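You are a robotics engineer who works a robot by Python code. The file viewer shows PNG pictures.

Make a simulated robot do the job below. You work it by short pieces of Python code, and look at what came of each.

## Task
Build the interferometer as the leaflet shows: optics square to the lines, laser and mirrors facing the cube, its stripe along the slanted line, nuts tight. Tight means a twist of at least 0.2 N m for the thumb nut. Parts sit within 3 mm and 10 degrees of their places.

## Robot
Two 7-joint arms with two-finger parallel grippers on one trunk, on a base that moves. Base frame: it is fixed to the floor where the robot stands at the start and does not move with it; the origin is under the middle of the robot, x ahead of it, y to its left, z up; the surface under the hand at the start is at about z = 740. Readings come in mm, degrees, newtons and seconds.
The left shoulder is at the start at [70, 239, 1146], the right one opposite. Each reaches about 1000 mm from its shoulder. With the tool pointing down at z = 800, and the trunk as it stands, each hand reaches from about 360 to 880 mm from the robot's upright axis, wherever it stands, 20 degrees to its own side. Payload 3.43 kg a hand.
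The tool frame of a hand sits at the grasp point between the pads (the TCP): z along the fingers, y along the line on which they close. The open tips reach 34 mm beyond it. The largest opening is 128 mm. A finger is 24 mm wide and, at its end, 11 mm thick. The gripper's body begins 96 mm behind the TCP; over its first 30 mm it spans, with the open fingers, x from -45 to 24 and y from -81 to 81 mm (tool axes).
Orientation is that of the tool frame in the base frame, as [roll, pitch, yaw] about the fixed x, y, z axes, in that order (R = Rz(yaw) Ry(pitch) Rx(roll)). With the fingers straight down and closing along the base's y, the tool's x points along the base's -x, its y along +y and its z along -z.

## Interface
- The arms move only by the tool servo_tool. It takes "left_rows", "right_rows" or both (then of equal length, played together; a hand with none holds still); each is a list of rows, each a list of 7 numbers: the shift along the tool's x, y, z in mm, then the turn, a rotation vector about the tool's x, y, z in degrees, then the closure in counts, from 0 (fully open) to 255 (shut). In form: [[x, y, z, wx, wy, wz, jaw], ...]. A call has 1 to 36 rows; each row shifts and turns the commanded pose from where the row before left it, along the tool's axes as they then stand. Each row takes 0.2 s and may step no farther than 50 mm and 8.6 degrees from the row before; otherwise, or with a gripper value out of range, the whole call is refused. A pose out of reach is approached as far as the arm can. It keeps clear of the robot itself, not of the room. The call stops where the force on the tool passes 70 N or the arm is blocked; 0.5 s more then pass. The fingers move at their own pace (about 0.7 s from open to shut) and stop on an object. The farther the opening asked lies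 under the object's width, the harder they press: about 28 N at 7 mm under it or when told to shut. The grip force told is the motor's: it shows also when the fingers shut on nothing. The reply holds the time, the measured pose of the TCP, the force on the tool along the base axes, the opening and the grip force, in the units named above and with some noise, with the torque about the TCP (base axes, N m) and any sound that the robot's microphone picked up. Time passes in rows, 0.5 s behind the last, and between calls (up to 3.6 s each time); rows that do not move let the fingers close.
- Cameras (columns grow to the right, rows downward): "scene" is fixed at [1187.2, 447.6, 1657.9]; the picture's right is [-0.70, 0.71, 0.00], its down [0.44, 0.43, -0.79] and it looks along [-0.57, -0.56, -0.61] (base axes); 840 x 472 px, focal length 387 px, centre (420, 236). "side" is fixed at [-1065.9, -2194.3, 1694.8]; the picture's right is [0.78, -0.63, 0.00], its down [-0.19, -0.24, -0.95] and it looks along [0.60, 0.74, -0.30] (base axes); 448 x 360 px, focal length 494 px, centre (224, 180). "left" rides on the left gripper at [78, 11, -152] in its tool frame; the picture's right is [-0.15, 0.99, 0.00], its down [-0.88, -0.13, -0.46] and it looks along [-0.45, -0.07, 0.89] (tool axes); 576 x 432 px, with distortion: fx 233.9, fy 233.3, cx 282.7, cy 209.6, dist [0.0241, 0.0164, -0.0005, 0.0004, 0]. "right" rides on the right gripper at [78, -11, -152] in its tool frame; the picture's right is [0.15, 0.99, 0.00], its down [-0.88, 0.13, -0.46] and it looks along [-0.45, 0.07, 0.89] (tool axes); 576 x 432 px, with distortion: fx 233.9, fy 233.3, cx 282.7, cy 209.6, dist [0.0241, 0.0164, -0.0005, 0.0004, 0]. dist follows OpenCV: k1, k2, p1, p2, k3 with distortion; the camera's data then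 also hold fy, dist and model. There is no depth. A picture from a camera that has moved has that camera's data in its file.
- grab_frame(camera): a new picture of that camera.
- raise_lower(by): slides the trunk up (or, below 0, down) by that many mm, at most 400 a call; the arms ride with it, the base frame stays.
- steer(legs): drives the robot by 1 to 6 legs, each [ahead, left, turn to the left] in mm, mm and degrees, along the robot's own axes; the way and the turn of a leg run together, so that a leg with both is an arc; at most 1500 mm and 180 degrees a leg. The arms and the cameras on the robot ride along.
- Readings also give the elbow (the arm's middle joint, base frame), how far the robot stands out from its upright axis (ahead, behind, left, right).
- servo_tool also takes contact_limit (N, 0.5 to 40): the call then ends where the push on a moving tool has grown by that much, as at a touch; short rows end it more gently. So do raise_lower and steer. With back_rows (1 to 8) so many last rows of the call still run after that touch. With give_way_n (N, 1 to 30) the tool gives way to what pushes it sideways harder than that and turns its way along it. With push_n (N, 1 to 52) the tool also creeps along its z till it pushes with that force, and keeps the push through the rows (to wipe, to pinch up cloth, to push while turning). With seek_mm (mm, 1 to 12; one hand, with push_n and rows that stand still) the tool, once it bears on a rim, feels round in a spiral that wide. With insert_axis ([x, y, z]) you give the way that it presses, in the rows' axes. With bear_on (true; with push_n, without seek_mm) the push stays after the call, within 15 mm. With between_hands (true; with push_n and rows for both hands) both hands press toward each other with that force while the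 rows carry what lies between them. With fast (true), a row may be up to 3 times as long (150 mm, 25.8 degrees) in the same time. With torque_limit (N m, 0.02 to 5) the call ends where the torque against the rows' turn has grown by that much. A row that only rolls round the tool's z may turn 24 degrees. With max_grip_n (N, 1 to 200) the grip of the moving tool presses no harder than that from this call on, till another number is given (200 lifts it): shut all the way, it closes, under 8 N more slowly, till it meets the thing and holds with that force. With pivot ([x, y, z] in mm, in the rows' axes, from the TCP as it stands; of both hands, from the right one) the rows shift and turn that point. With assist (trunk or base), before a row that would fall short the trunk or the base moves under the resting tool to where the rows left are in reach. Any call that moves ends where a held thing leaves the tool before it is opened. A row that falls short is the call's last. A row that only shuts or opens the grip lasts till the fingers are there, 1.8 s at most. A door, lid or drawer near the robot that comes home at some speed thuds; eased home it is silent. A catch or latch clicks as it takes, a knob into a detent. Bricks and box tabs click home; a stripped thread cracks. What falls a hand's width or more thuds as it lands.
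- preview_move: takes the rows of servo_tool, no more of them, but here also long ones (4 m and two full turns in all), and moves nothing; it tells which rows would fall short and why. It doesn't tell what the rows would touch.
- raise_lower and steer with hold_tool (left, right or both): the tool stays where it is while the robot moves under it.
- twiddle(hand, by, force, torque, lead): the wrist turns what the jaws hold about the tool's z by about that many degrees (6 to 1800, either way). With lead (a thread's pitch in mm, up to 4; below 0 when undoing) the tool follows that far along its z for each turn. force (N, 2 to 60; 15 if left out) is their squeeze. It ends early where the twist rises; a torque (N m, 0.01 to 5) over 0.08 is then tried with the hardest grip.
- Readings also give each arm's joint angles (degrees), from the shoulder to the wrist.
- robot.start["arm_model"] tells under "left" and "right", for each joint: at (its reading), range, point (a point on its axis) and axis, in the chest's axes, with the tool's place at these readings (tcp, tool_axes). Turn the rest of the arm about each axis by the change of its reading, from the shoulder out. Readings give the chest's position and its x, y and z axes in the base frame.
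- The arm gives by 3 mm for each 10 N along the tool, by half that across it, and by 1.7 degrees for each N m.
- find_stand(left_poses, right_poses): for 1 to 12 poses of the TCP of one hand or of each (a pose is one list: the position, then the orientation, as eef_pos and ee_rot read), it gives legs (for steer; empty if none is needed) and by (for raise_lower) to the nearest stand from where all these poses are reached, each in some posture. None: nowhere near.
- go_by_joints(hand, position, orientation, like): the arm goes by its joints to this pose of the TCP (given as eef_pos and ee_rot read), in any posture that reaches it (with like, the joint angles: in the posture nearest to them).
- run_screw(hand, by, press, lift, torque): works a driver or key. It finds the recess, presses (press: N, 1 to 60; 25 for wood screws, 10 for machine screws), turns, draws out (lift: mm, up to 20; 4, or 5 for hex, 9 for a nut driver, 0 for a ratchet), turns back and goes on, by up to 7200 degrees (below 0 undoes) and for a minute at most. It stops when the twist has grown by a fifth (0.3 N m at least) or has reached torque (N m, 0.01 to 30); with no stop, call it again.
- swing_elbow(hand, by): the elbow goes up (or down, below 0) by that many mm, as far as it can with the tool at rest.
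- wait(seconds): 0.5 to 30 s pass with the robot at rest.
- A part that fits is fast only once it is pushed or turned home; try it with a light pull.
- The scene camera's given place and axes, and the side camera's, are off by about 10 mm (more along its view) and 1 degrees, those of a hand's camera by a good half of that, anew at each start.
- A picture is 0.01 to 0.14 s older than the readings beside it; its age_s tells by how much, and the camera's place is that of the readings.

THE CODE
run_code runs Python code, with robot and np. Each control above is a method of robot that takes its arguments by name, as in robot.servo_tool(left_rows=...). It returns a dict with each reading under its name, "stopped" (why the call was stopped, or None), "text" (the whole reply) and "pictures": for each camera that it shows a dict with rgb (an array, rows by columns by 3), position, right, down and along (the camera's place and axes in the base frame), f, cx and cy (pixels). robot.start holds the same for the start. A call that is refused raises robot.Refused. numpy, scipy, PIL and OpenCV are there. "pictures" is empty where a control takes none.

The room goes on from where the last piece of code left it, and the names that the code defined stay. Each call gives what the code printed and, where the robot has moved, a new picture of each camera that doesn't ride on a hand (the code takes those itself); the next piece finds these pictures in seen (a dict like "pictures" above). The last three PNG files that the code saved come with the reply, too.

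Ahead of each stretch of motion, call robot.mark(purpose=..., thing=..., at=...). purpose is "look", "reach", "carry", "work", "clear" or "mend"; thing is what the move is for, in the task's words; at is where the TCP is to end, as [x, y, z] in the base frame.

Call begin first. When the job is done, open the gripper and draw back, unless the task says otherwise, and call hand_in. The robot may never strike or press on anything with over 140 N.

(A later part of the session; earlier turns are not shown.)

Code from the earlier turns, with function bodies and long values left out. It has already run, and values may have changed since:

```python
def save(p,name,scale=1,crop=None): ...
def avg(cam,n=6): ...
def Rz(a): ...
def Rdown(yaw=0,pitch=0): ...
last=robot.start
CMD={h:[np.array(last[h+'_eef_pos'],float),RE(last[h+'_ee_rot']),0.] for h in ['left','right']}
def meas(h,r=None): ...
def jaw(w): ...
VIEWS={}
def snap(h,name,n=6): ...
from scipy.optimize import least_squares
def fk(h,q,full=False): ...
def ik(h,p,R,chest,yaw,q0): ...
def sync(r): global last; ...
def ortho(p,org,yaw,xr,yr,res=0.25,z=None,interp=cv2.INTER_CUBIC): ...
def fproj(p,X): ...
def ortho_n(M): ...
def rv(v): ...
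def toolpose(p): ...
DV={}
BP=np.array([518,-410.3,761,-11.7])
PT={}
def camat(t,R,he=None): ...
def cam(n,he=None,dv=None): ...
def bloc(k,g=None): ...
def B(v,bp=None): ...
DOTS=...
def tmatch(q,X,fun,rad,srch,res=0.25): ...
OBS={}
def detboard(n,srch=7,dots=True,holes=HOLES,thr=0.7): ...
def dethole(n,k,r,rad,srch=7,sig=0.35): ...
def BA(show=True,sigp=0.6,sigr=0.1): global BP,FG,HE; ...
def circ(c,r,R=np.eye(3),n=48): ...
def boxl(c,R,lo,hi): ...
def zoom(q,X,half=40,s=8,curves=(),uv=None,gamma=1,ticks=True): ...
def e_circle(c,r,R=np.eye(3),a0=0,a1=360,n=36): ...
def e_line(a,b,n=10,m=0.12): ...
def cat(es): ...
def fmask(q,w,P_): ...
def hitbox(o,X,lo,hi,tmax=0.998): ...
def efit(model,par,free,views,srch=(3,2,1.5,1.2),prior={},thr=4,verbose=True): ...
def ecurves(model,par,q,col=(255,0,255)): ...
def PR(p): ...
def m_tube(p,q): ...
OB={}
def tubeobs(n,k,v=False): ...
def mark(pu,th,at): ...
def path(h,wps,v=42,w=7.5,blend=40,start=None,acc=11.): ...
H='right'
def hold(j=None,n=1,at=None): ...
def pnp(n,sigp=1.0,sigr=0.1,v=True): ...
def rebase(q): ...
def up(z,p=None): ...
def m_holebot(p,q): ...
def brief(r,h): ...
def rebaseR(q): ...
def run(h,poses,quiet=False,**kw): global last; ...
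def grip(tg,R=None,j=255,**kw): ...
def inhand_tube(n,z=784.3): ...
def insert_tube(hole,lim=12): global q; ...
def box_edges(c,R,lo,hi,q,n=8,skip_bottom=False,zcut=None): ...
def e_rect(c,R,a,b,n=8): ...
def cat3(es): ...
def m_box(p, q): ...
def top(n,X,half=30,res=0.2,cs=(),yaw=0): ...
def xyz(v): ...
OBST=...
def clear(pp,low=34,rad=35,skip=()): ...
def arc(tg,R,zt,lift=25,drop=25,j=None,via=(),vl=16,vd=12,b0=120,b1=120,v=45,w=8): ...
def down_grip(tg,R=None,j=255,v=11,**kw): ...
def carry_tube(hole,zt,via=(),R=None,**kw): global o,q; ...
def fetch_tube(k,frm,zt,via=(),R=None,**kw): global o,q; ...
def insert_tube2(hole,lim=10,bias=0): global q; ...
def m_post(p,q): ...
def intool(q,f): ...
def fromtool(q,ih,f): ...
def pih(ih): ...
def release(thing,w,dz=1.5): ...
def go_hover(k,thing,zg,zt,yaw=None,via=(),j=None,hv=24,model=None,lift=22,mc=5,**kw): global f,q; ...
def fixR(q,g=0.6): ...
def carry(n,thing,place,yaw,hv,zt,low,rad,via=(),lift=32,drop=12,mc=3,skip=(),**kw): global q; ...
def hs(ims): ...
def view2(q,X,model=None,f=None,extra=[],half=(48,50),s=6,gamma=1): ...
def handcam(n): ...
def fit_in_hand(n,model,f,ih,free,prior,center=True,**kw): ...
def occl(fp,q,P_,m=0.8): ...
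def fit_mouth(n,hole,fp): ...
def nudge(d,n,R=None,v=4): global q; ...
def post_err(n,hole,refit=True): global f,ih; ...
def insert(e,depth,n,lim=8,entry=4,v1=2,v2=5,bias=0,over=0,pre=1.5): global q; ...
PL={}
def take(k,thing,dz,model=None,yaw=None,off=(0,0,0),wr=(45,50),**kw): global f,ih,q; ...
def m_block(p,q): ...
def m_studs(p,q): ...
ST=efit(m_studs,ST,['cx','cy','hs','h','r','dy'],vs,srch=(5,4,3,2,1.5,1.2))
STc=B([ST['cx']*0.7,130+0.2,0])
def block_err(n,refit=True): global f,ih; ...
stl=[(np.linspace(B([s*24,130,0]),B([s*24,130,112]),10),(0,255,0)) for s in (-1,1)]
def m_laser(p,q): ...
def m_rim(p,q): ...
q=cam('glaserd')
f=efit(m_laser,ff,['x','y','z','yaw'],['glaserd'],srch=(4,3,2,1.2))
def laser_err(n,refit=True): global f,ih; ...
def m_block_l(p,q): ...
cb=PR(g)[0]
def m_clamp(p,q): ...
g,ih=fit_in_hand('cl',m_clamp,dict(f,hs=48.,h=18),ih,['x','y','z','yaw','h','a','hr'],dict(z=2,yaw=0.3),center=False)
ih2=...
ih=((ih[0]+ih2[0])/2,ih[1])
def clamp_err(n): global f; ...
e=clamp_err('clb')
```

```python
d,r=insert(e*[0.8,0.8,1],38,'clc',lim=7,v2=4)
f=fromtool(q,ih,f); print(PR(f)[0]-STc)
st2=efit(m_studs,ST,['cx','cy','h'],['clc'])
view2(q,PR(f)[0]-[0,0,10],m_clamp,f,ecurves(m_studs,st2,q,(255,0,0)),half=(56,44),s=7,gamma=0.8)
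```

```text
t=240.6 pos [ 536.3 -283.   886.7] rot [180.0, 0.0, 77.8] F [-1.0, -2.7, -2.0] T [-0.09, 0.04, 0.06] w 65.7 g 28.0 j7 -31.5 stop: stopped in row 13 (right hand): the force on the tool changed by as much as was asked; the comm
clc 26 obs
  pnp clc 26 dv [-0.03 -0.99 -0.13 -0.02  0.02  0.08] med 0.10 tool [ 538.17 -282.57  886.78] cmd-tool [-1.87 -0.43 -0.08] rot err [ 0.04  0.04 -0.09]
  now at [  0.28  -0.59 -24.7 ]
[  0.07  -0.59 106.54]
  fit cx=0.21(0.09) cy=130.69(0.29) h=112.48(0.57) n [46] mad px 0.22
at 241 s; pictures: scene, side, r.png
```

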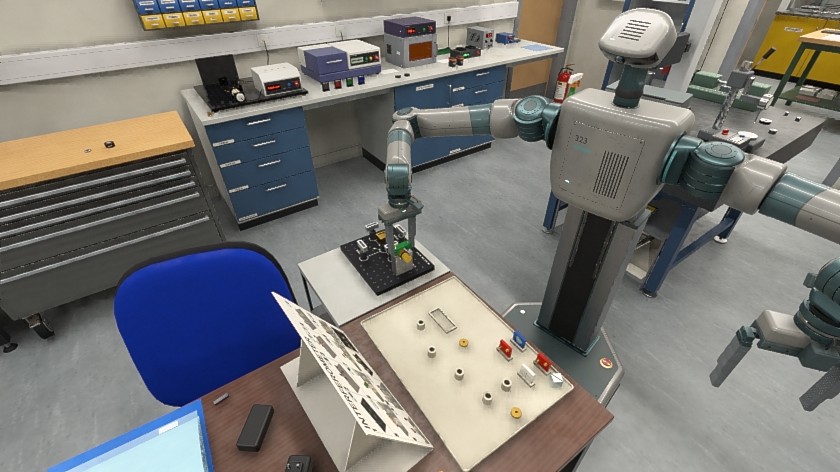

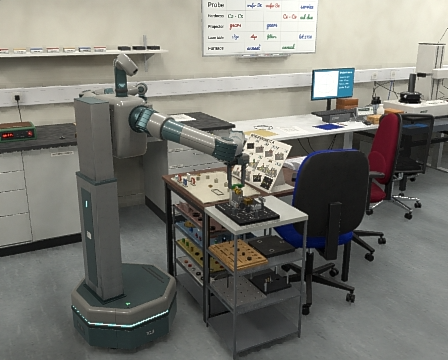

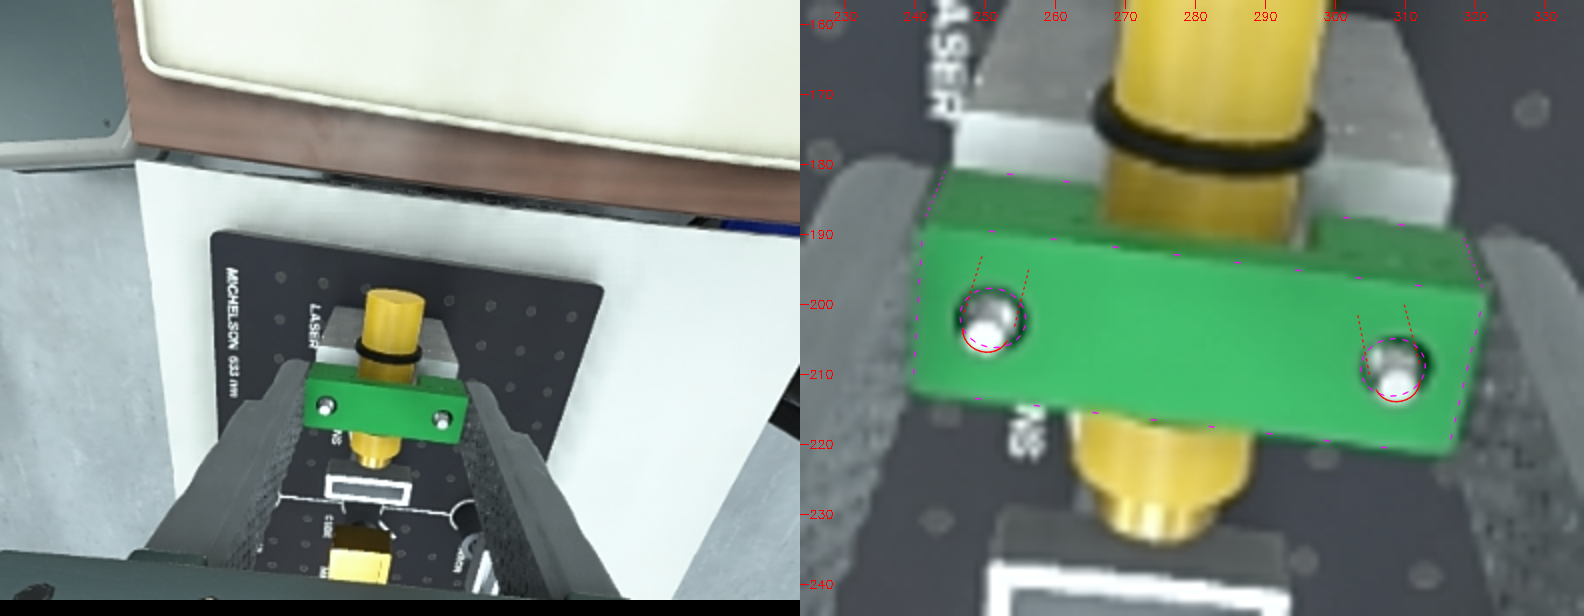

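```python
rebase(q)
pp=path(H,[(q['t']+[-0.15,-0.55,-0.5],None,None,2),(q['t']+[-0.15,-0.55,-12],None,None,2.5)],blend=0)
r=run(H,pp,contact_limit=7)
snap(H,'cld'); detboard('cld',4,holes=[]); q=pnp('cld')
f=fromtool(q,ih,f); print(PR(f)[0]-STc)
def m_tips(p,q): return cat([e_circle(B([p['cx']+s*p['hs']/2,p['cy']+s*p['dy'],p['h']]),p['rt'],n=24) for s in (-1,1)])
st2=efit(m_tips,dict(ST,rt=2.1),['cx','cy','h','rt','dy'],['cld','clc','blc','pL','pLc','i_hL','h_hL','lac','la'],srch=(1.2,1,1))
view2(q,PR(f)[0]-[0,0,10],m_clamp,f,ecurves(m_tips,st2,q,(255,0,0)),half=(56,44),s=7,gamma=0.8)
```

```text
t=242.2 pos [ 537.6 -282.4  877.8] rot [-179.9, -0.1, 77.8] F [-3.4, -1.8, 1.3] T [0.0, 0.09, -0.03] w 65.7 g 27.8 j7 -31.9 stop: None
cld 23 obs
  pnp cld 23 dv [ 2.42 -0.36 -1.53 -0.   -0.02  0.09] med 0.10 tool [ 538.57 -283.13  877.04] cmd-tool [-0.55  0.01 -2.26] rot err [ 0.18  0.15 -0.06]
[ 0.43 -1.09 96.8 ]
  fit cx=0.21(0.02) cy=130.20(0.02) h=113.09(0.04) rt=2.03(0.01) dy=-0.02(0.02) n [48, 48, 48, 47, 48, 47, 48, 48, 47] mad px 0.13
at 242 s; pictures: scene, side, r.png
```

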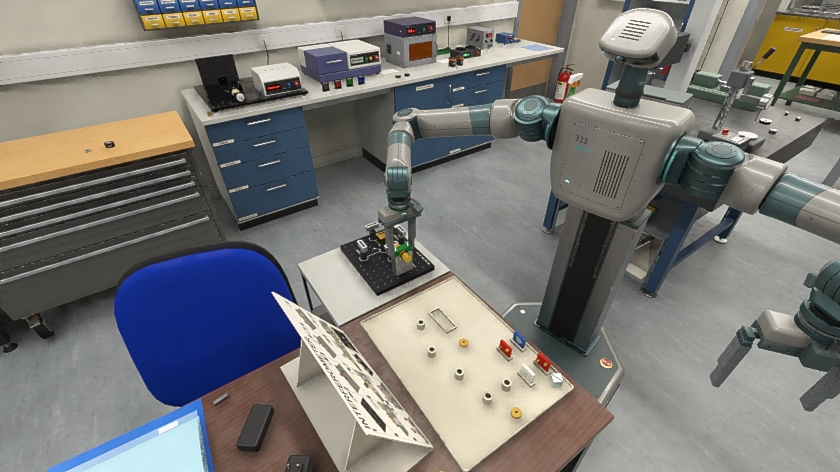

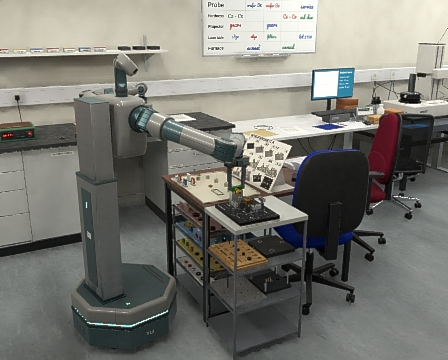

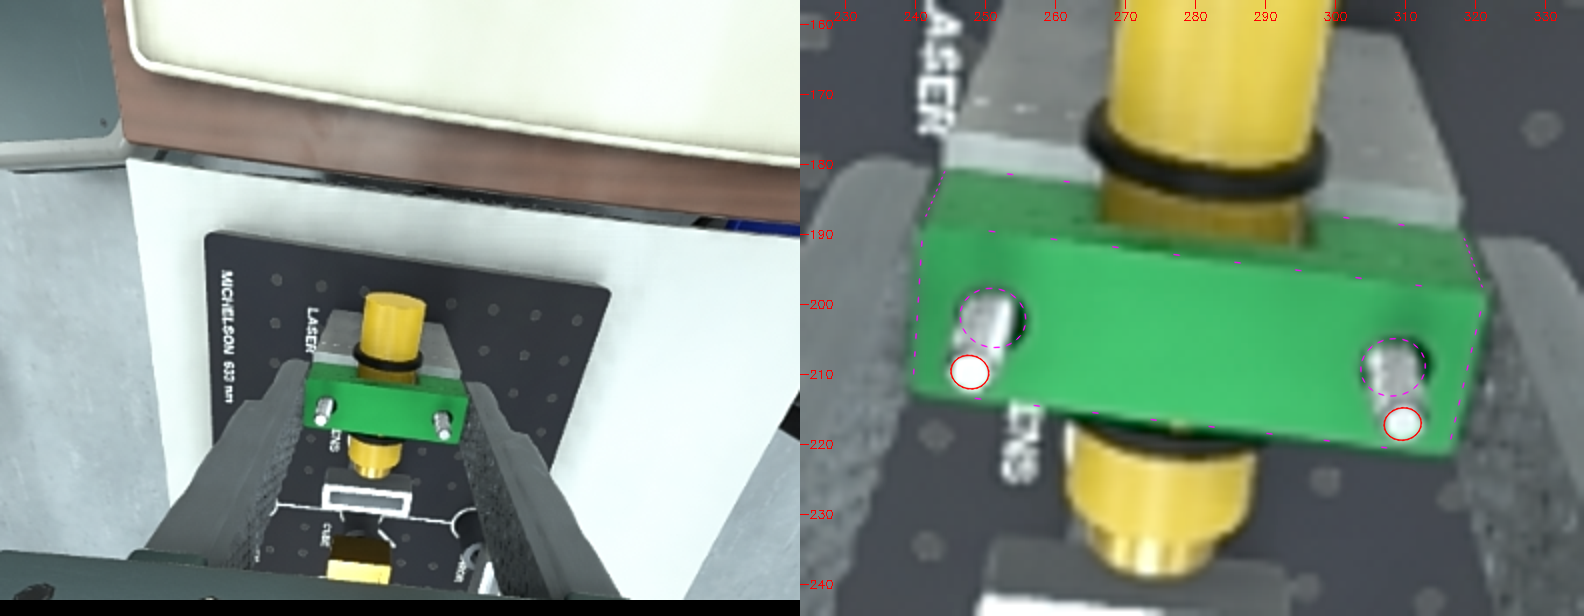

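```python
ST=dict(st2)
for n in ['gclamp','gclampc']:
    for k in ['n1','n2']: dethole(n,k,2.6,6,4,0.3)
    pnp(n,v=False)
NV=dict(n1=['t4a','gpostA','gpostAc','gpostB','gpostBc','glaser','glaserc','gclamp','gt1','gt1c','gplatc'],n2=['g5','g5c','gpostD','gpostDc','gpostC','gpostCc','gt2','gclamp'])
ims=[]
for k in ['n1','n2']:
    OB[k]=efit(m_tube,dict(**xyz(up(756,PT[k])),ro=13.5,ri=2.7,h=12),['x','y','z','ro','ri','h'],NV[k],srch=(3,3,2,1.5,1.2))
for k,n in [('n1','gpostBc'),('n1','glaserc'),('n1','gclamp'),('n1','gt1c'),('n2','gpostDc'),('n2','g5')]: ims.append(zoom(cam(n),PR(OB[k])[0]-[0,0,5],32,8,ecurves(m_tube,OB[k],cam(n))))
save(np.vstack([hs(ims[:3]),hs(ims[3:])]),'r.png')
```

```text
fit x=623.47(0.02) y=57.55(0.02) z=757.42(0.05) ro=12.12(0.02) ri=3.06(0.02) h=10.94(0.18) n [92, 92, 92, 92, 92, 91, 74, 90, 90, 85, 40] mad px 0.21
  fit x=694.41(0.03) y=278.07(0.05) z=757.05(0.06) ro=12.37(0.03) ri=3.18(0.02) h=14.01(0.12) n [83, 86, 89, 90, 20, 29, 70, 86] mad px 0.33
at 242 s; pictures: r.png
```

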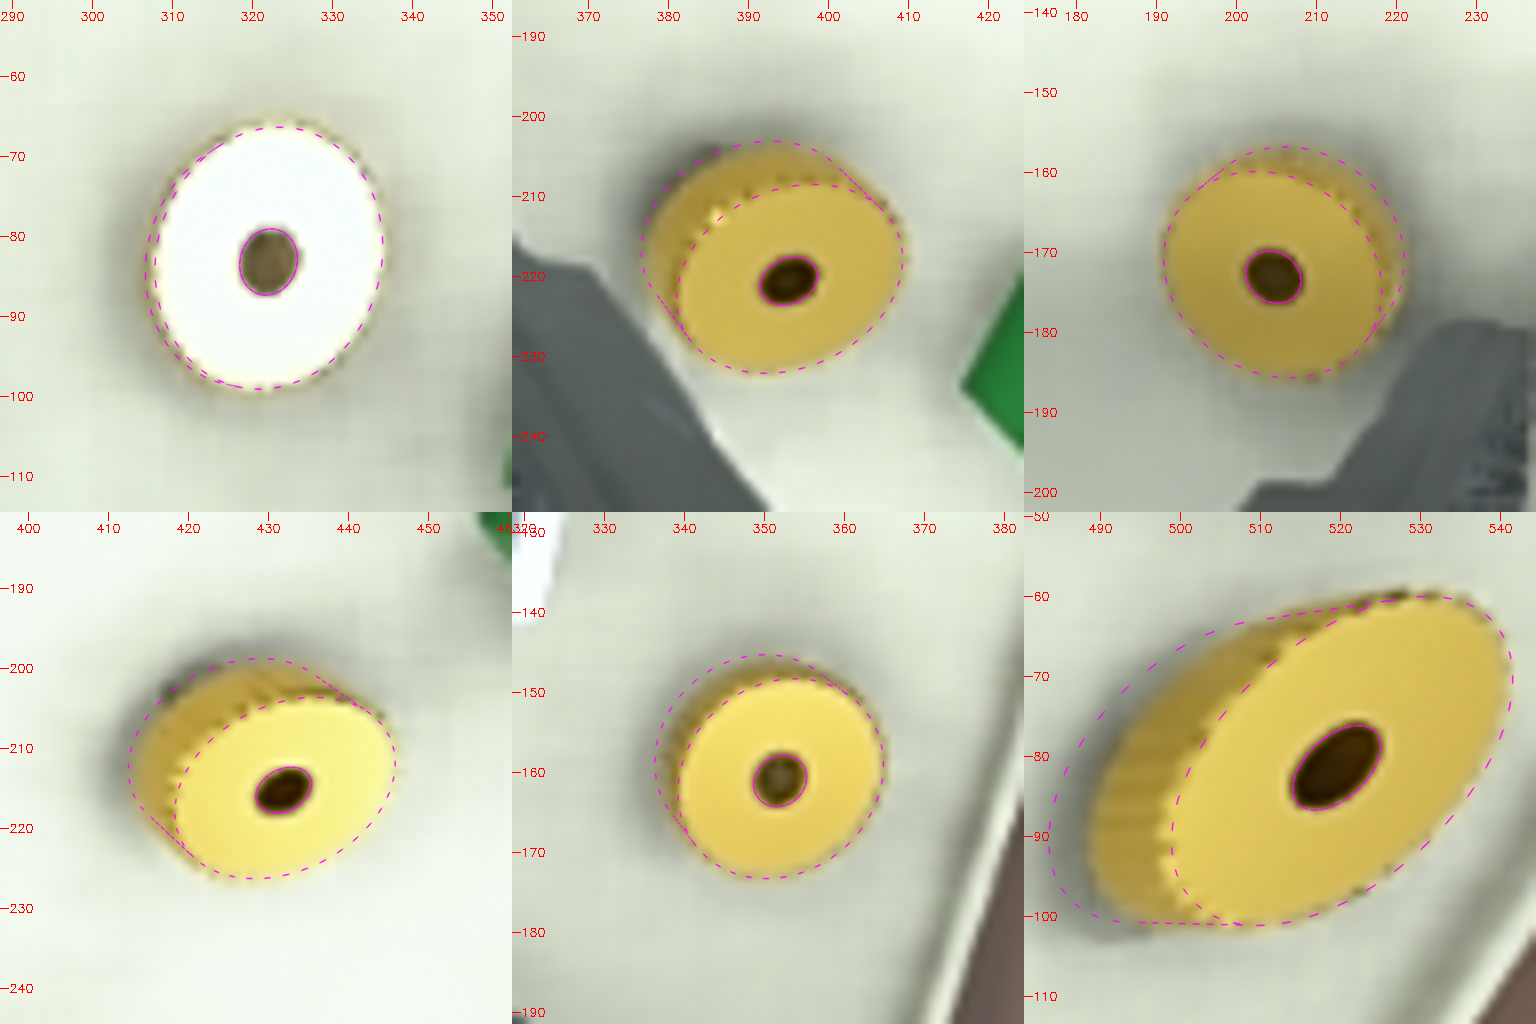

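```python
NUT=dict(ro=12.2,ri=3.08,h=10)
for k in ['n1','n2']: OB[k].update(NUT,yaw=0); PT[k]=PR(OB[k])[0]
release('clamp',80,1.5)
OBST['block']=(STc,43,858)
go_hover('n1','thumb nut',781,(935,890),yaw=28,hv=22,lift=32,b0=45,b1=120,j=jaw(42),vl=20,model=m_tube)
view2(q,PR(f)[0],m_tube,f,half=(40,37),s=8)
```

```text
23 rows; clearances [(48.8, 'mirA'), (61.4, 'hC'), (82.7, 'hS'), (85.0, 'hM1')]
t=248.7 pos [622.   57.9 806.1] rot [180.0, -0.2, -152.3] F [-1.0, 0.1, 0.3] T [0.01, -0.01, -0.02] w 41.8 g 0.1 j7 -133.6 stop: None
  fit x=619.86(0.32) y=57.57(0.23) z=765.47(0.90) yaw=0.15(20.00) n [91] mad px 0.21
  in tool [ 3.15  0.18 40.59] rot [ -0.06  -0.22 -27.62]
  cmd-tool [ 0.58 -1.33 -3.05] rot err [ 0.    0.23 -0.23]
at 249 s; pictures: scene, side, r.png
```

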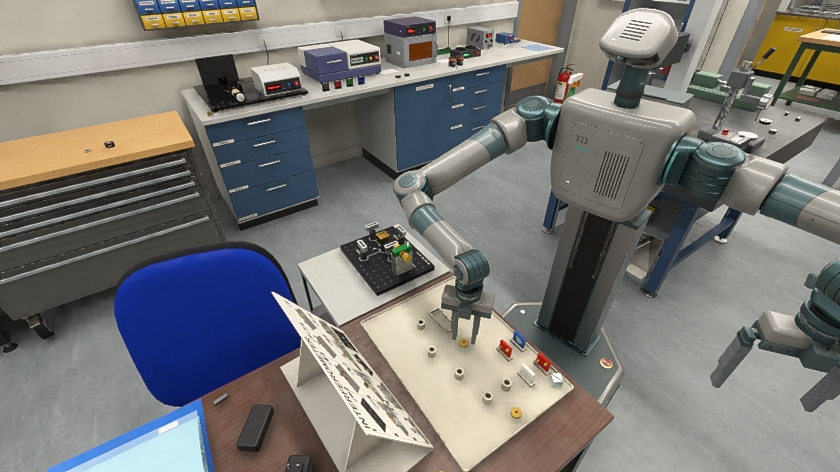

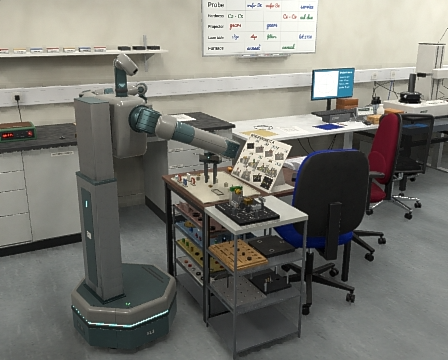

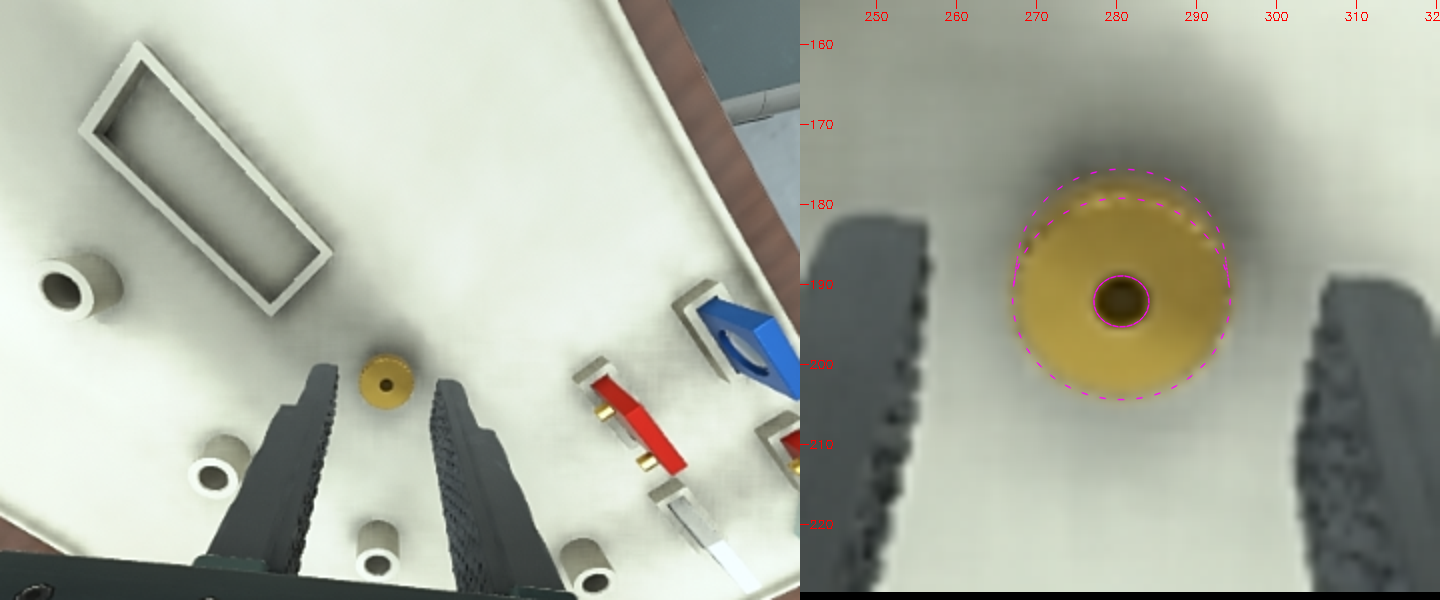

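```python
def m_ring(p,q):
    c,R=PR(p); return cat([e_circle(c,p['ri'],R,n=32)]+([e_circle(c,p['ro'],R,n=32)] if p.get('ro') else []))
def ringobs(n,k,ri,ro=0,sig=0.15,srch=(3,2,1.2,1)):
    q=cam(n); p=dict(**xyz(PT[k]),ri=ri,ro=ro); P_=m_ring(p,q)[0]; u=fproj(q,P_); o=OBS.setdefault(n,{}); o.pop(k,None)
    if fmask(q,VIEWS[n]['w'],P_).mean()>0.15 or u.min()<4 or u[:,0].max()>571 or u[:,1].max()>300: return
    p=efit(m_ring,p,['x','y'],[n],srch=srch,verbose=False); o[k]=(fproj(q,PR(p)[0])[0],sig)
CUPS=['cA','cB','cP','cC','cD']
for k,s_ in zip(CUPS,['postA','postB','plat','postC','postD']): PT[k]=up(766,PR(OB[s_])[0])
cu=efit(m_ring,dict(**xyz(PT['cA']),ri=7,ro=11),['x','y','z','ri','ro'],['gblock','gblockc','glaser','glaserc','gn1','gclamp'],srch=(3,3,2,1.2))
for k in CUPS: PT[k][2]=cu['z']
TV=['gblock','gblockc','glaser','glaserc','glaserd','gclamp','gclampc','gn1']
def traylm(n,nuts=('n1','n2')):
    for k in CUPS: ringobs(n,k,cu['ri'],cu['ro'])
    for k in nuts: ringobs(n,k,3.08)
for n in TV: traylm(n)
for k in NV:
    for n in NV[k]: ringobs(n,k,3.08)
def BAtray(vs,ks):
    x0=np.r_[np.concatenate([DV.get(n,np.zeros(6)) for n in vs]),np.concatenate([PT[k] for k in ks])]; m=6*len(vs)
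    def fun(x):
        res=[]
        for i,n in enumerate(vs):
            kk=[k for k in OBS[n] if k in ks or k in DOTS]; dv=x[6*i:6*i+6]; res.append(dv/[.8,.8,.8,.06,.06,.06])
            if kk: res.append(((fproj(cam(n,None,dv),np.array([x[m+3*ks.index(k):][:3] if k in ks else B(bloc(k)) for k in kk]))-np.array([OBS[n][k][0] for k in kk]))/np.array([OBS[n][k][1] for k in kk])[:,None]).ravel())
        return np.concatenate(res)
    s=least_squares(fun,x0,loss='soft_l1',f_scale=2); sd_=np.sqrt(np.diag(np.linalg.pinv(s.jac.T@s.jac)))
    for i,n in enumerate(vs): DV[n]=s.x[6*i:6*i+6]
    for i,k in enumerate(ks): PT[k]=s.x[m+3*i:m+3*i+3]; print(k,PT[k],sd_[m+3*i:m+3*i+3])
    print('rms',np.sqrt((s.fun**2).mean()))
TVall=list(dict.fromkeys(TV+NV['n1']+NV['n2']))
BAtray(TVall,CUPS+['n1','n2'])
q=pnp('gn1'); print(list(OBS['gn1']),q['R'].T@(PT['n1']-q['t']))
```

```text
fit x=662.30(0.05) y=-73.09(0.04) z=767.12(0.08) ri=7.04(0.03) ro=11.96(0.03) n [64, 64, 51, 53, 32, 57] mad px 0.28
cA [662.85 -73.2  765.53] [0.23 0.23 0.45]
cB [705.3   14.18 770.5 ] [0.21 0.27 0.21]
cP [710.68 113.39 764.62] [1.98 0.41 2.51]
cC [650.06 219.82 766.07] [1.3  1.32 2.81]
cD [704.2  196.69 774.63] [0.27 0.27 0.31]
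n1 [623.42  58.16 756.19] [0.17 0.2  0.39]
n2 [694.49 278.6  756.13] [0.41 0.58 0.82]
rms 0.4139788289976097
  pnp gn1 2 dv [ 0.57 -1.49 -0.49 -0.02 -0.    0.04] med 0.03 tool [623.46  57.4  805.57] cmd-tool [ 0.01  0.15 -2.57] rot err [-0.02  0.22 -0.19]
['cA', 'n1'] [-0.5   0.62 49.37]
at 249 s; pictures: none, as the robot has not moved
```

```python
def ringobs(n,k,ri,ro=0,sig=0.15,srch=(3,2,1.2,1),mm=0.45):
    q=cam(n); p=dict(**xyz(PT[k]),ri=ri,ro=ro); P_=m_ring(p,q)[0]; u=fproj(q,P_); o=OBS.setdefault(n,{}); o.pop(k,None)
    if fmask(q,VIEWS[n]['w'],P_).mean()>mm or u.min()<4 or u[:,0].max()>571 or u[:,1].max()>310: return
    p=efit(m_ring,p,['x','y'],[n],srch=srch,verbose=False); o[k]=(fproj(q,PR(p)[0])[0],sig)
for k,s_ in zip(CUPS[1:],['postB','plat','postC','postD']): PT[k]=up(765.5,PR(OB[s_])[0])
rebase(q); fixR(q)
tg=PT['n1']+[0,0.2,25.3]; mark('reach','thumb nut',tg); r=down_grip(tg,Rdown(28),v=8)
snap(H,'gn1c')
for n in TV: traylm(n)
traylm('gn1c',nuts=('n2',))
def BAtray(vs,ks):
    x0=np.r_[np.concatenate([DV.get(n,np.zeros(6)) for n in vs]),np.concatenate([PT[k] for k in ks])]; m=6*len(vs)
    def fun(x):
        res=[(x[m:]-x0[m:])/1.5,(x[m+5:m+15:3]-x[m+2])/0.1]
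        for i,n in enumerate(vs):
            kk=[k for k in OBS[n] if k in ks or k in DOTS]; dv=x[6*i:6*i+6]; res.append(dv/[.8,.8,.8,.06,.06,.06])
            if kk: res.append(((fproj(cam(n,None,dv),np.array([x[m+3*ks.index(k):][:3] if k in ks else B(bloc(k)) for k in kk]))-np.array([OBS[n][k][0] for k in kk]))/np.array([OBS[n][k][1] for k in kk])[:,None]).ravel())
        return np.concatenate(res)
    s=least_squares(fun,x0,loss='soft_l1',f_scale=2); sd_=np.sqrt(np.diag(np.linalg.pinv(s.jac.T@s.jac)))
    for i,n in enumerate(vs): DV[n]=s.x[6*i:6*i+6]
    for i,k in enumerate(ks): PT[k]=s.x[m+3*i:m+3*i+3]; print(k,PT[k],sd_[m+3*i:m+3*i+3],sum(k in OBS[n] for n in vs))
    print('rms',np.sqrt((s.fun**2).mean()))
BAtray(TVall+['gn1c'],CUPS+['n1','n2'])
q=pnp('gn1c'); print(list(OBS['gn1c']))
f=efit(m_ring,dict(**xyz(PT['n1']),ri=3.08),['x','y'],['gn1c']); ih=intool(q,f); pih(ih)
view2(q,PR(f)[0],m_ring,f,half=(40,37),s=8)
```

```text
t=250.8 pos [623.3  58.  780.2] rot [179.8, 0.1, -152.3] F [-0.5, -0.3, -0.6] T [0.0, 0.0, -0.01] w 24.5 g 28.0 j7 -134.4 stop: None
cA [662.78 -73.15 765.7 ] [0.18 0.21 0.32] 9
cB [710.06  15.17 765.7 ] [0.28 0.2  0.33] 3
cP [709.79 113.48 765.71] [0.26 0.23 0.32] 3
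cC [650.21 219.93 765.69] [0.22 0.34 0.33] 3
cD [713.06 207.12 765.7 ] [0.31 0.37 0.33] 3
n1 [623.46  58.08 756.24] [0.16 0.17 0.32] 17
n2 [694.51 278.57 756.09] [0.35 0.47 0.63] 6
rms 0.40412235501659194
  pnp gn1c 2 dv [-1.    0.1  -0.01 -0.01  0.01  0.01] med 0.02 tool [623.91  58.07 780.61] cmd-tool [-0.48  0.29  0.88] rot err [ 0.17  0.02 -0.29]
['cA', 'cB']
  fit x=623.22(0.08) y=57.94(0.08) n [32] mad px 0.06
  in tool [ 0.7   0.13 24.38] rot [ -0.17   0.02 -27.71]
at 251 s; pictures: scene, side, r.png
```

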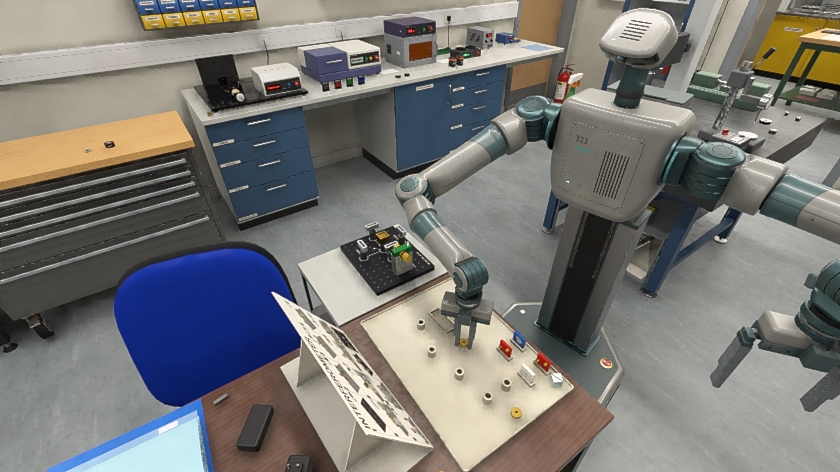

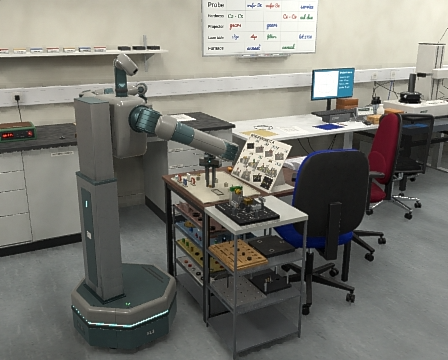

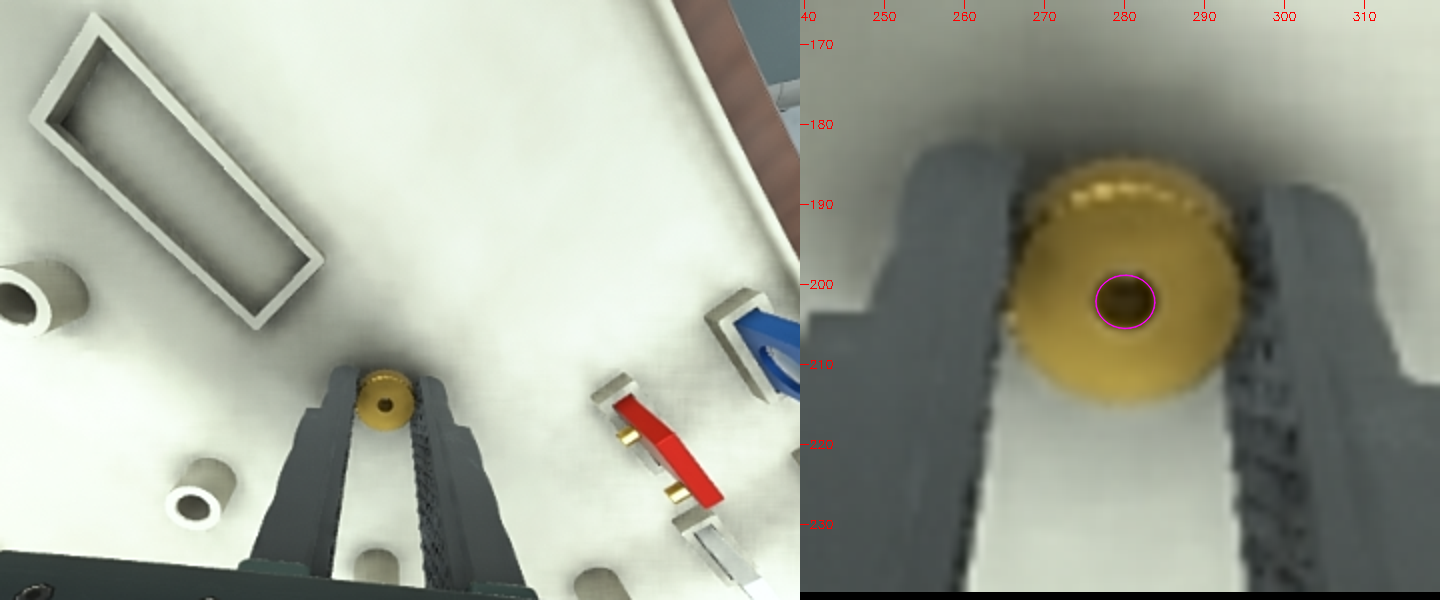

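```python
PT['s1']=B([ST['cx']-24,ST['cy'],ST['h']]); PT['s2']=B([ST['cx']+24,ST['cy'],ST['h']])
NH=13.2
carry('nu','thumb nut',PT['s2']+[0,0,NH],28,7,(900,950),ih[0][2]+NH,24,lift=20,drop=8,b0=120,b1=70)
def nut_err(n,s,others=()):
    global f,ih,q
    for k in others: ringobs(n,k,2.03,sig=0.08,srch=(1.5,1,1),mm=0.1)
    q=pnp(n,sigr=0.06)
    g,ih=fit_in_hand(n,m_ring,f,ih,['x','y'],{},center=False,srch=(2,1.2,1),verbose=False); print('  in tool',ih[0])
    tip=q['t']+q['R']@(ih[0]+[0,0,NH]); print('  foot-stud',tip-PT[s],'tilt',np.degrees(q['R'][:2,2])); return tip-PT[s]
e=nut_err('nu','s2',['s1'])
fixR(q,0.7); nudge(-e+[0,0,2.2]+[-0.2,-0.5,0],'nub',R=Rdown(28)); e=nut_err('nub','s2',['s1']); print(last['right_joint angles'])
view2(q,PT['s2'],extra=[circ(PT['s1'],2),circ(PT['s2'],2)],half=(40,42),s=7)
```

```text
16 rows; clearances [(6.9, 'stud2'), (20.9, 'block'), (22.0, 'stud1'), (59.7, 'hL')]
t=255.1 pos [ 563.3 -287.   915.7] rot [-179.9, 0.3, -152.4] F [-0.3, 0.3, -0.6] T [-0.04, -0.06, -0.02] w 24.5 g 28.7 j7 -163.1 stop: None
nu 35 obs
  pnp nu 35 dv [ 0.12 -0.91  0.37 -0.06  0.06 -0.08] med 0.13 tool [ 564.09 -287.27  914.81] cmd-tool [-2.   -0.43  1.69] rot err [-0.04 -0.23 -0.2 ]
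  pnp nu 36 dv [ 0.35 -1.23  0.44  0.02  0.13 -0.08] med 0.14 tool [ 564.32 -287.59  914.88] cmd-tool [-2.23 -0.12  1.61] rot err [ 0.04 -0.17 -0.2 ]
  in tool [ 0.85  0.12 24.38]
  foot-stud [2.2  0.07 5.38] tilt [0.17 0.04]
nub 34 obs
  pnp nub 34 dv [-1.05 -1.2   0.31 -0.01  0.02 -0.02] med 0.11 tool [ 561.03 -287.61  911.36] cmd-tool [ 0.9  -0.54  0.34] rot err [ 0.05 -0.25 -0.2 ]
  F [0.0, -0.3, -0.5]
  pnp nub 35 dv [-0.81 -1.36  0.33  0.03  0.09 -0.02] med 0.11 tool [ 561.26 -287.77  911.38] cmd-tool [ 0.66 -0.39  0.32] rot err [ 0.09 -0.18 -0.21]
  in tool [ 0.74  0.1  24.38]
  foot-stud [-0.74 -0.04  1.88] tilt [0.18 0.09]
[68.7, 70.3, -76.4, 115.7, -99.4, 86.8, -163.0]
at 256 s; pictures: scene, side, r.png
```

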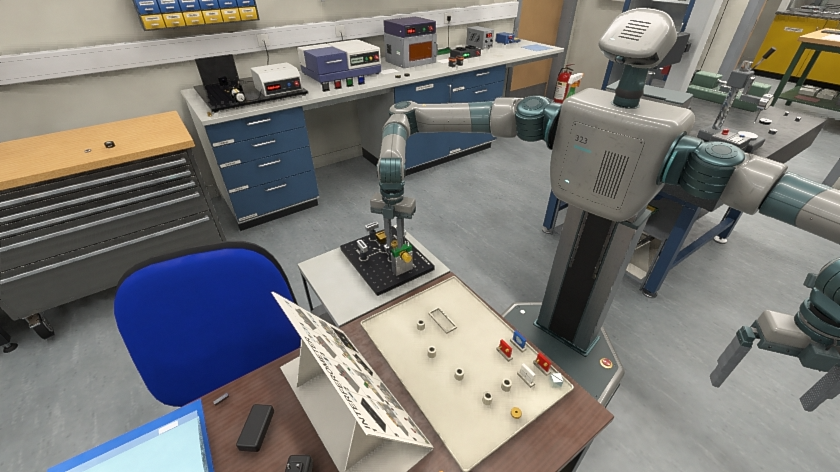

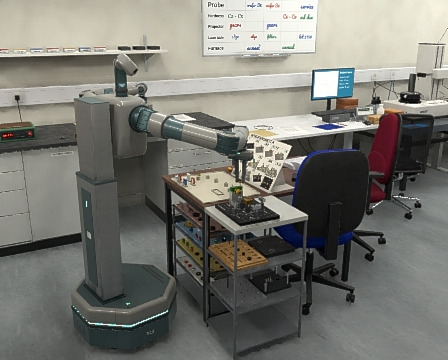

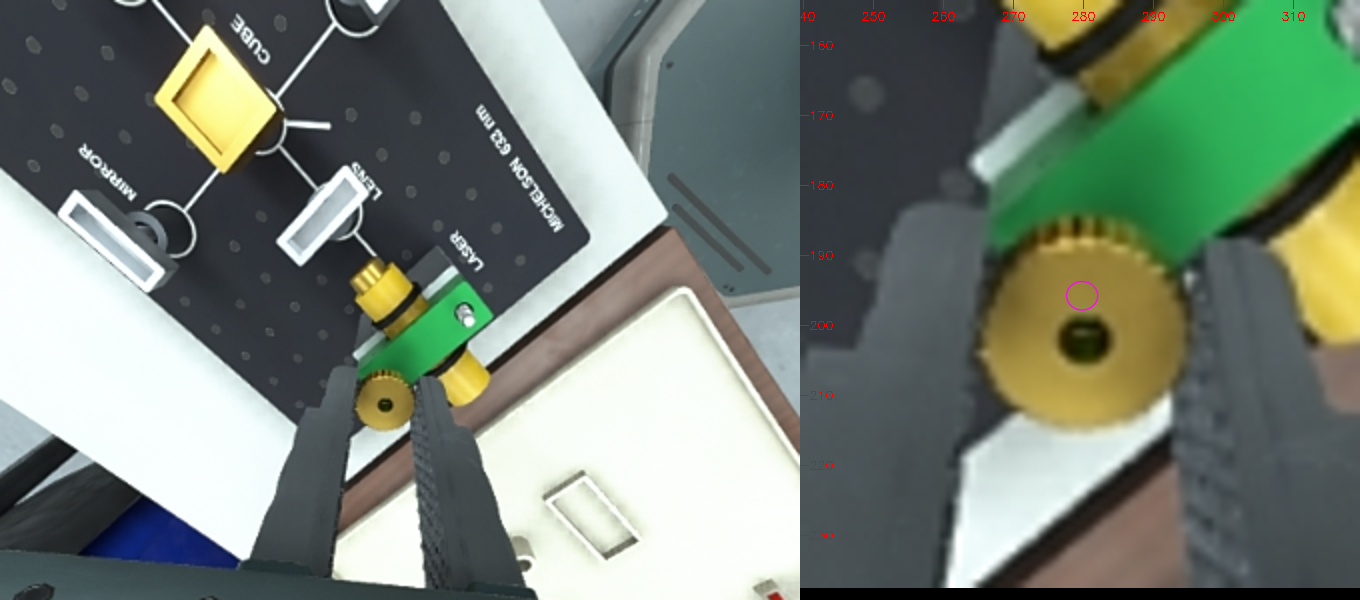

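```python
d,r=insert(e*[0.8,1,1],7,'nuc',lim=3,v1=1.0,v2=1.0)
e=nut_err('nuc','s2',['s1'])
```

```text
t=258.5 pos [ 559.9 -287.9  904.9] rot [-179.9, 0.4, -151.9] F [2.9, -0.7, -1.6] T [0.0, -0.1, 0.0] w 24.5 g 27.9 j7 -163.4 stop: stopped in row 11 (right hand): the force on the tool changed by as much as was asked; the comm
nuc 34 obs
  pnp nuc 34 dv [ 0.22 -0.21 -0.3  -0.05  0.02 -0.09] med 0.11 tool [ 561.56 -287.65  904.1 ] cmd-tool [-1.66 -0.25  0.8 ] rot err [ 0.1  -0.32  0.11]
  now at [-0.29  0.07 -5.4 ]
  pnp nuc 35 dv [ 0.09 -0.49 -0.25  0.03 -0.02 -0.07] med 0.13 tool [ 561.43 -287.94  904.15] cmd-tool [-1.53  0.04  0.75] rot err [ 0.17 -0.36  0.13]
  in tool [ 0.88  0.11 24.38]
  foot-stud [-0.58 -0.22 -5.35] tilt [0.36 0.17]
at 258 s; pictures: scene, side
```

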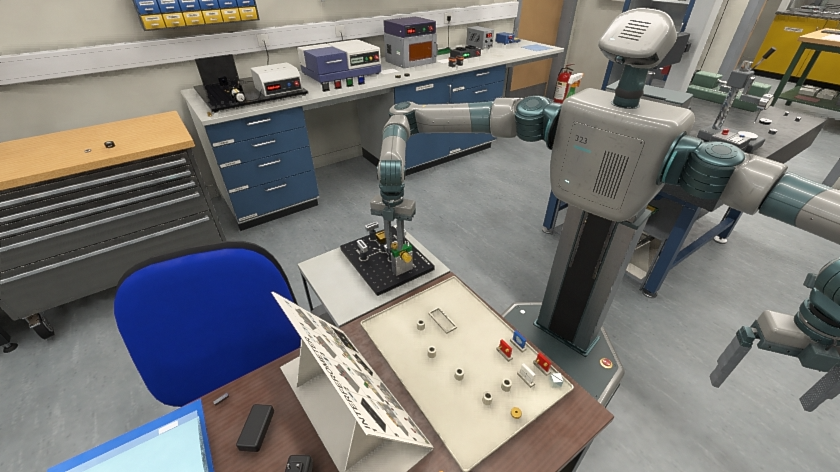

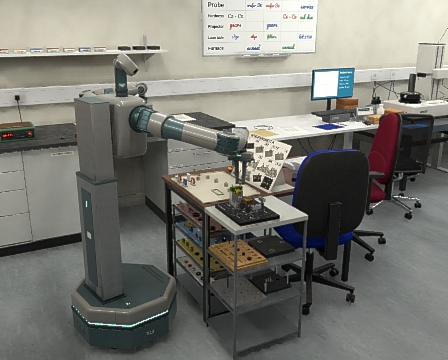

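```python
S2=avg('scene',8); save(zoom(dict(cam('S0'),rgb=S2['rgb']),PT['n1'],(30,20),8),'s.png')
rebase(q); mark('work','thumb nut',q['t']-[0,0,8])
sh=CMD[H][1].T@np.array([0.45,-0.1,0])
rows=[[float(sh[0]),float(sh[1]),0,0,0,0,255]]+[[0,0,0,0,0,a,255] for a in [10,18]+[22]*12+[14,6]]
r=robot.servo_tool(right_rows=rows,push_n=3,torque_limit=0.15,pivot=[0.85,0.1,0]); sync(r); brief(r,H)
tot=sum(x[5] for x in rows)
if not r['stopped']: CMD[H][1]=CMD[H][1]@Rz(tot)
snap(H,'nud'); detboard('nud',4,holes=[]); e=nut_err('nud','s2',['s1'])
view2(q,PT['s2'],extra=[circ(PT['s1'],2),circ(PT['s2'],2)],half=(40,42),s=7)
```

```text
t=263.4 pos [ 560.6 -286.7  897.6] rot [-179.8, 0.1, -104.1] F [2.2, 2.5, 2.1] T [0.01, -0.02, 0.05] w 24.4 g 28.1 j7 147.1 stop: None
nud 30 obs
  pnp nud 31 dv [-0.5  -1.37  0.27 -0.03 -0.01 -0.  ] med 0.13 tool [ 561.53 -286.85  897.14] cmd-tool [-0.1  -1.08  7.01] rot err [ 0.08 -0.17 -0.07]
  in tool [ 0.92  0.18 24.38]
  foot-stud [ -0.17   0.27 -12.36] tilt [0.17 0.08]
at 263 s; pictures: scene, side, s.png, r.png
```

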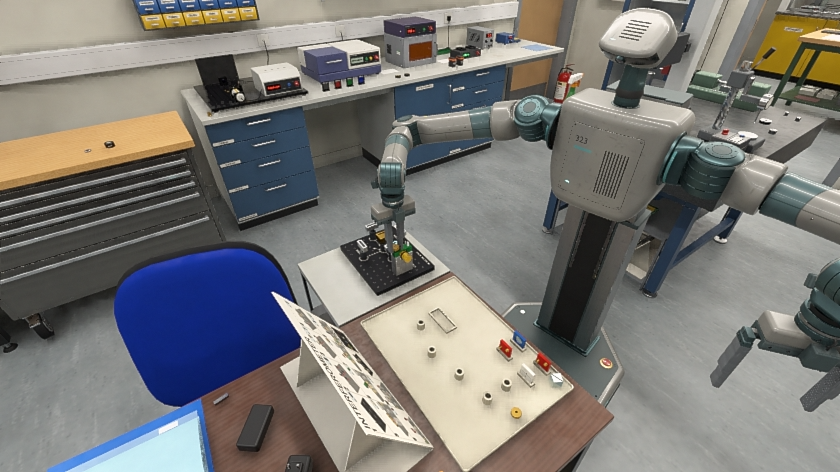

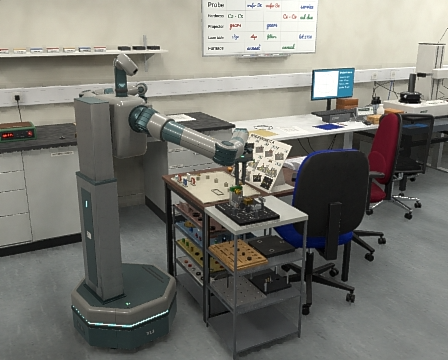

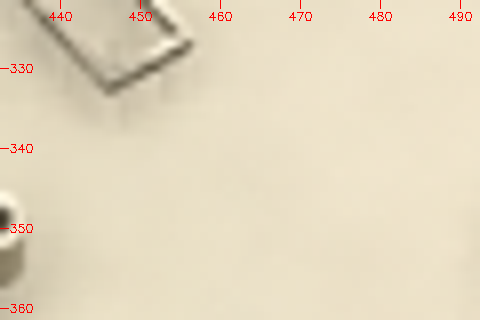

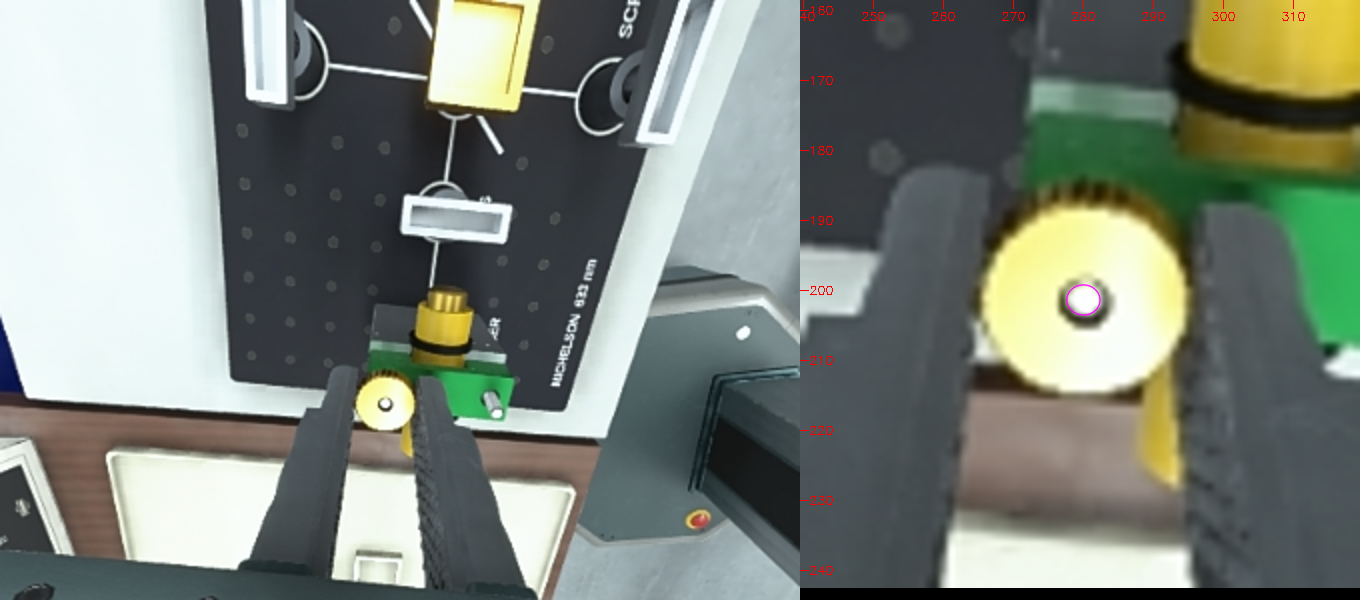

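```python
def roll(deg,j,shift=(0,0,0),pre=0,**kw):
    n=int(np.ceil(abs(deg)/23.))+1; wt=np.ones(n); wt[0]=wt[-1]=0.5; a=wt/wt.sum()*deg
    sh=CMD[H][1].T@np.array(shift,float)
    rows=([[float(x) for x in sh]+[0,0,0,int(round(j))]] if np.abs(sh).max()>0 else [])+[[0,0,0,0,0,float(x),int(round(j))] for x in a]
    r=robot.servo_tool(right_rows=rows,**kw); sync(r); brief(r,H)
    CMD[H]=[CMD[H][0]+shift,CMD[H][1]@Rz(deg),j]
    if r['stopped']: yawfix()
    return r
def yawfix(R=None):
    R=meas(H)[1] if R is None else R
    M=CMD[H][1].T@R; CMD[H][1]=CMD[H][1]@Rz(np.degrees(np.arctan2(M[1,0],M[0,0])))
rebase(q); d=PT['s2']-(q['t']+q['R']@[0,0.1,29]); d[2]=0.5; d[:2]+=0.1*np.array(r['right_ft_force'][:2]); print(d)
run(H,hold(jaw(33)),quiet=True)
r=roll(-290,jaw(33),d)
def nut_state(n,s,others=()):
    global q
    snap(H,n); detboard(n,4,holes=[]); pnp(n,v=False)
    for k in others: ringobs(n,k,2.03,sig=0.08,srch=(1.5,1,1),mm=0.1)
    q=pnp(n,sigr=0.06,v=False)
    g=efit(lambda p,q:e_circle(PR(p)[0],p['ro'],q['R'],100,260,40),dict(**xyz(up((q['t']+q['R']@[0,0,24.6])[2],PT[s])),ro=RO),['z'],[n],srch=(2,1.5,1),verbose=False)
    print('  axis off',(q['t']+q['R']@[0,0.1,29]-PT[s])[:2],'tool z',round(q['t'][2]-BP[2],2),'nut top',round(g['z']-BP[2],2)); return g
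qq=cam('nud'); g=efit(lambda p,q:e_circle(PR(p)[0],p['ro'],q['R'],100,260,40),dict(**xyz(qq['t']+qq['R']@ih[0]),ro=12.4),['ro'],['nud']); RO=g['ro']
g=nut_state('nue','s2',['s1'])
```

```text
[ 0.12 -0.88  0.5 ]
t=267.7 pos [ 559.6 -288.1  896.7] rot [179.7, -0.2, -174.1] F [0.2, 0.7, 0.9] T [0.0, -0.01, 0.0] w 33.4 g 0.0 j7 -142.2 stop: None
  fit ro=12.14(0.06) n [30] mad px 0.09
nue 34 obs
  axis off [-0.11  0.25] tool z 137.54 nut top 114.86
at 268 s; pictures: scene, side
```

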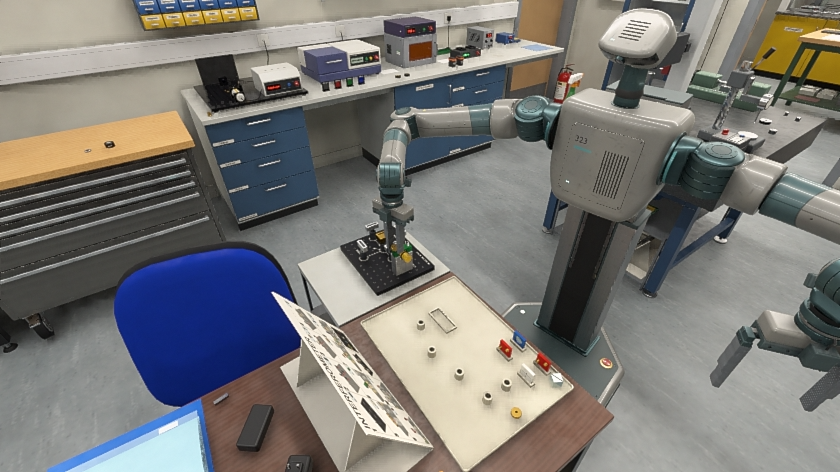

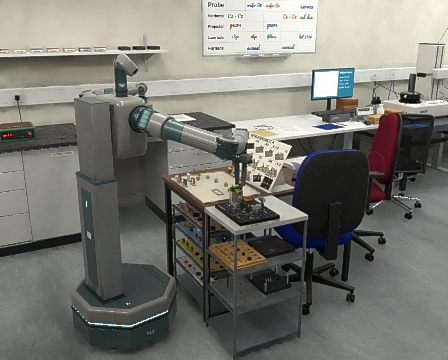

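```python
r=robot.twiddle(hand='right',by=720,force=15,torque=0.07,lead=1.0); sync(r); brief(r,H)
CMD[H][2]=jaw(r['right_grip_width']); yawfix()
g=nut_state('nuf','s2',['s1'])
def m_clamp2(p,q):
    P_,T,ok=m_clamp(p,q); c,R=PR(p); L=(P_-c)@R; ok&=np.hypot(L[:,0],np.abs(L[:,1])-24)>5
    for s in NUTS_ON: ok&=~hitbox(q['position']-PT[s],P_-PT[s],[-13.5,-13.5,-12],[13.5,13.5,1])
    return P_,T,ok
NUTS_ON=['s2']
fc=efit(m_clamp2,dict(**xyz(STc+[0,0,98]),yaw=BP[3]-90,rx=0,ry=0,a=22,b=65.8,h=19.5),['x','y','z','ry'],['nu','nub','nuc','nud','nue'])
fc2=efit(m_clamp2,fc,['ry'],['nuf'])
save(hs([zoom(cam(n),PT['s2']+[-18,4,-10],(36,48),7,ecurves(m_clamp2,fc,cam(n))) for n in ['nue','nuf']]),'r.png')
```

```text
t=294.4 pos [ 560.9 -288.2  896. ] rot [-179.7, -0.5, 6.4] F [-0.5, -0.5, 0.0] T [0.02, 0.0, 0.01] w 39.2 g 0.0 j7 35.4 stop: None
    ['fingers rolled: 720.0', 'strokes: 5']
nuf 38 obs
  axis off [0.04 0.27] tool z 136.7 nut top 112.51
  fit x=537.77(0.05) y=-282.71(0.07) z=855.47(0.27) ry=0.05(0.22) n [38, 50, 47, 35, 42] mad px 0.18
  fit ry=0.59(0.39) n [28] mad px 0.13
at 294 s; pictures: scene, side, r.png
```

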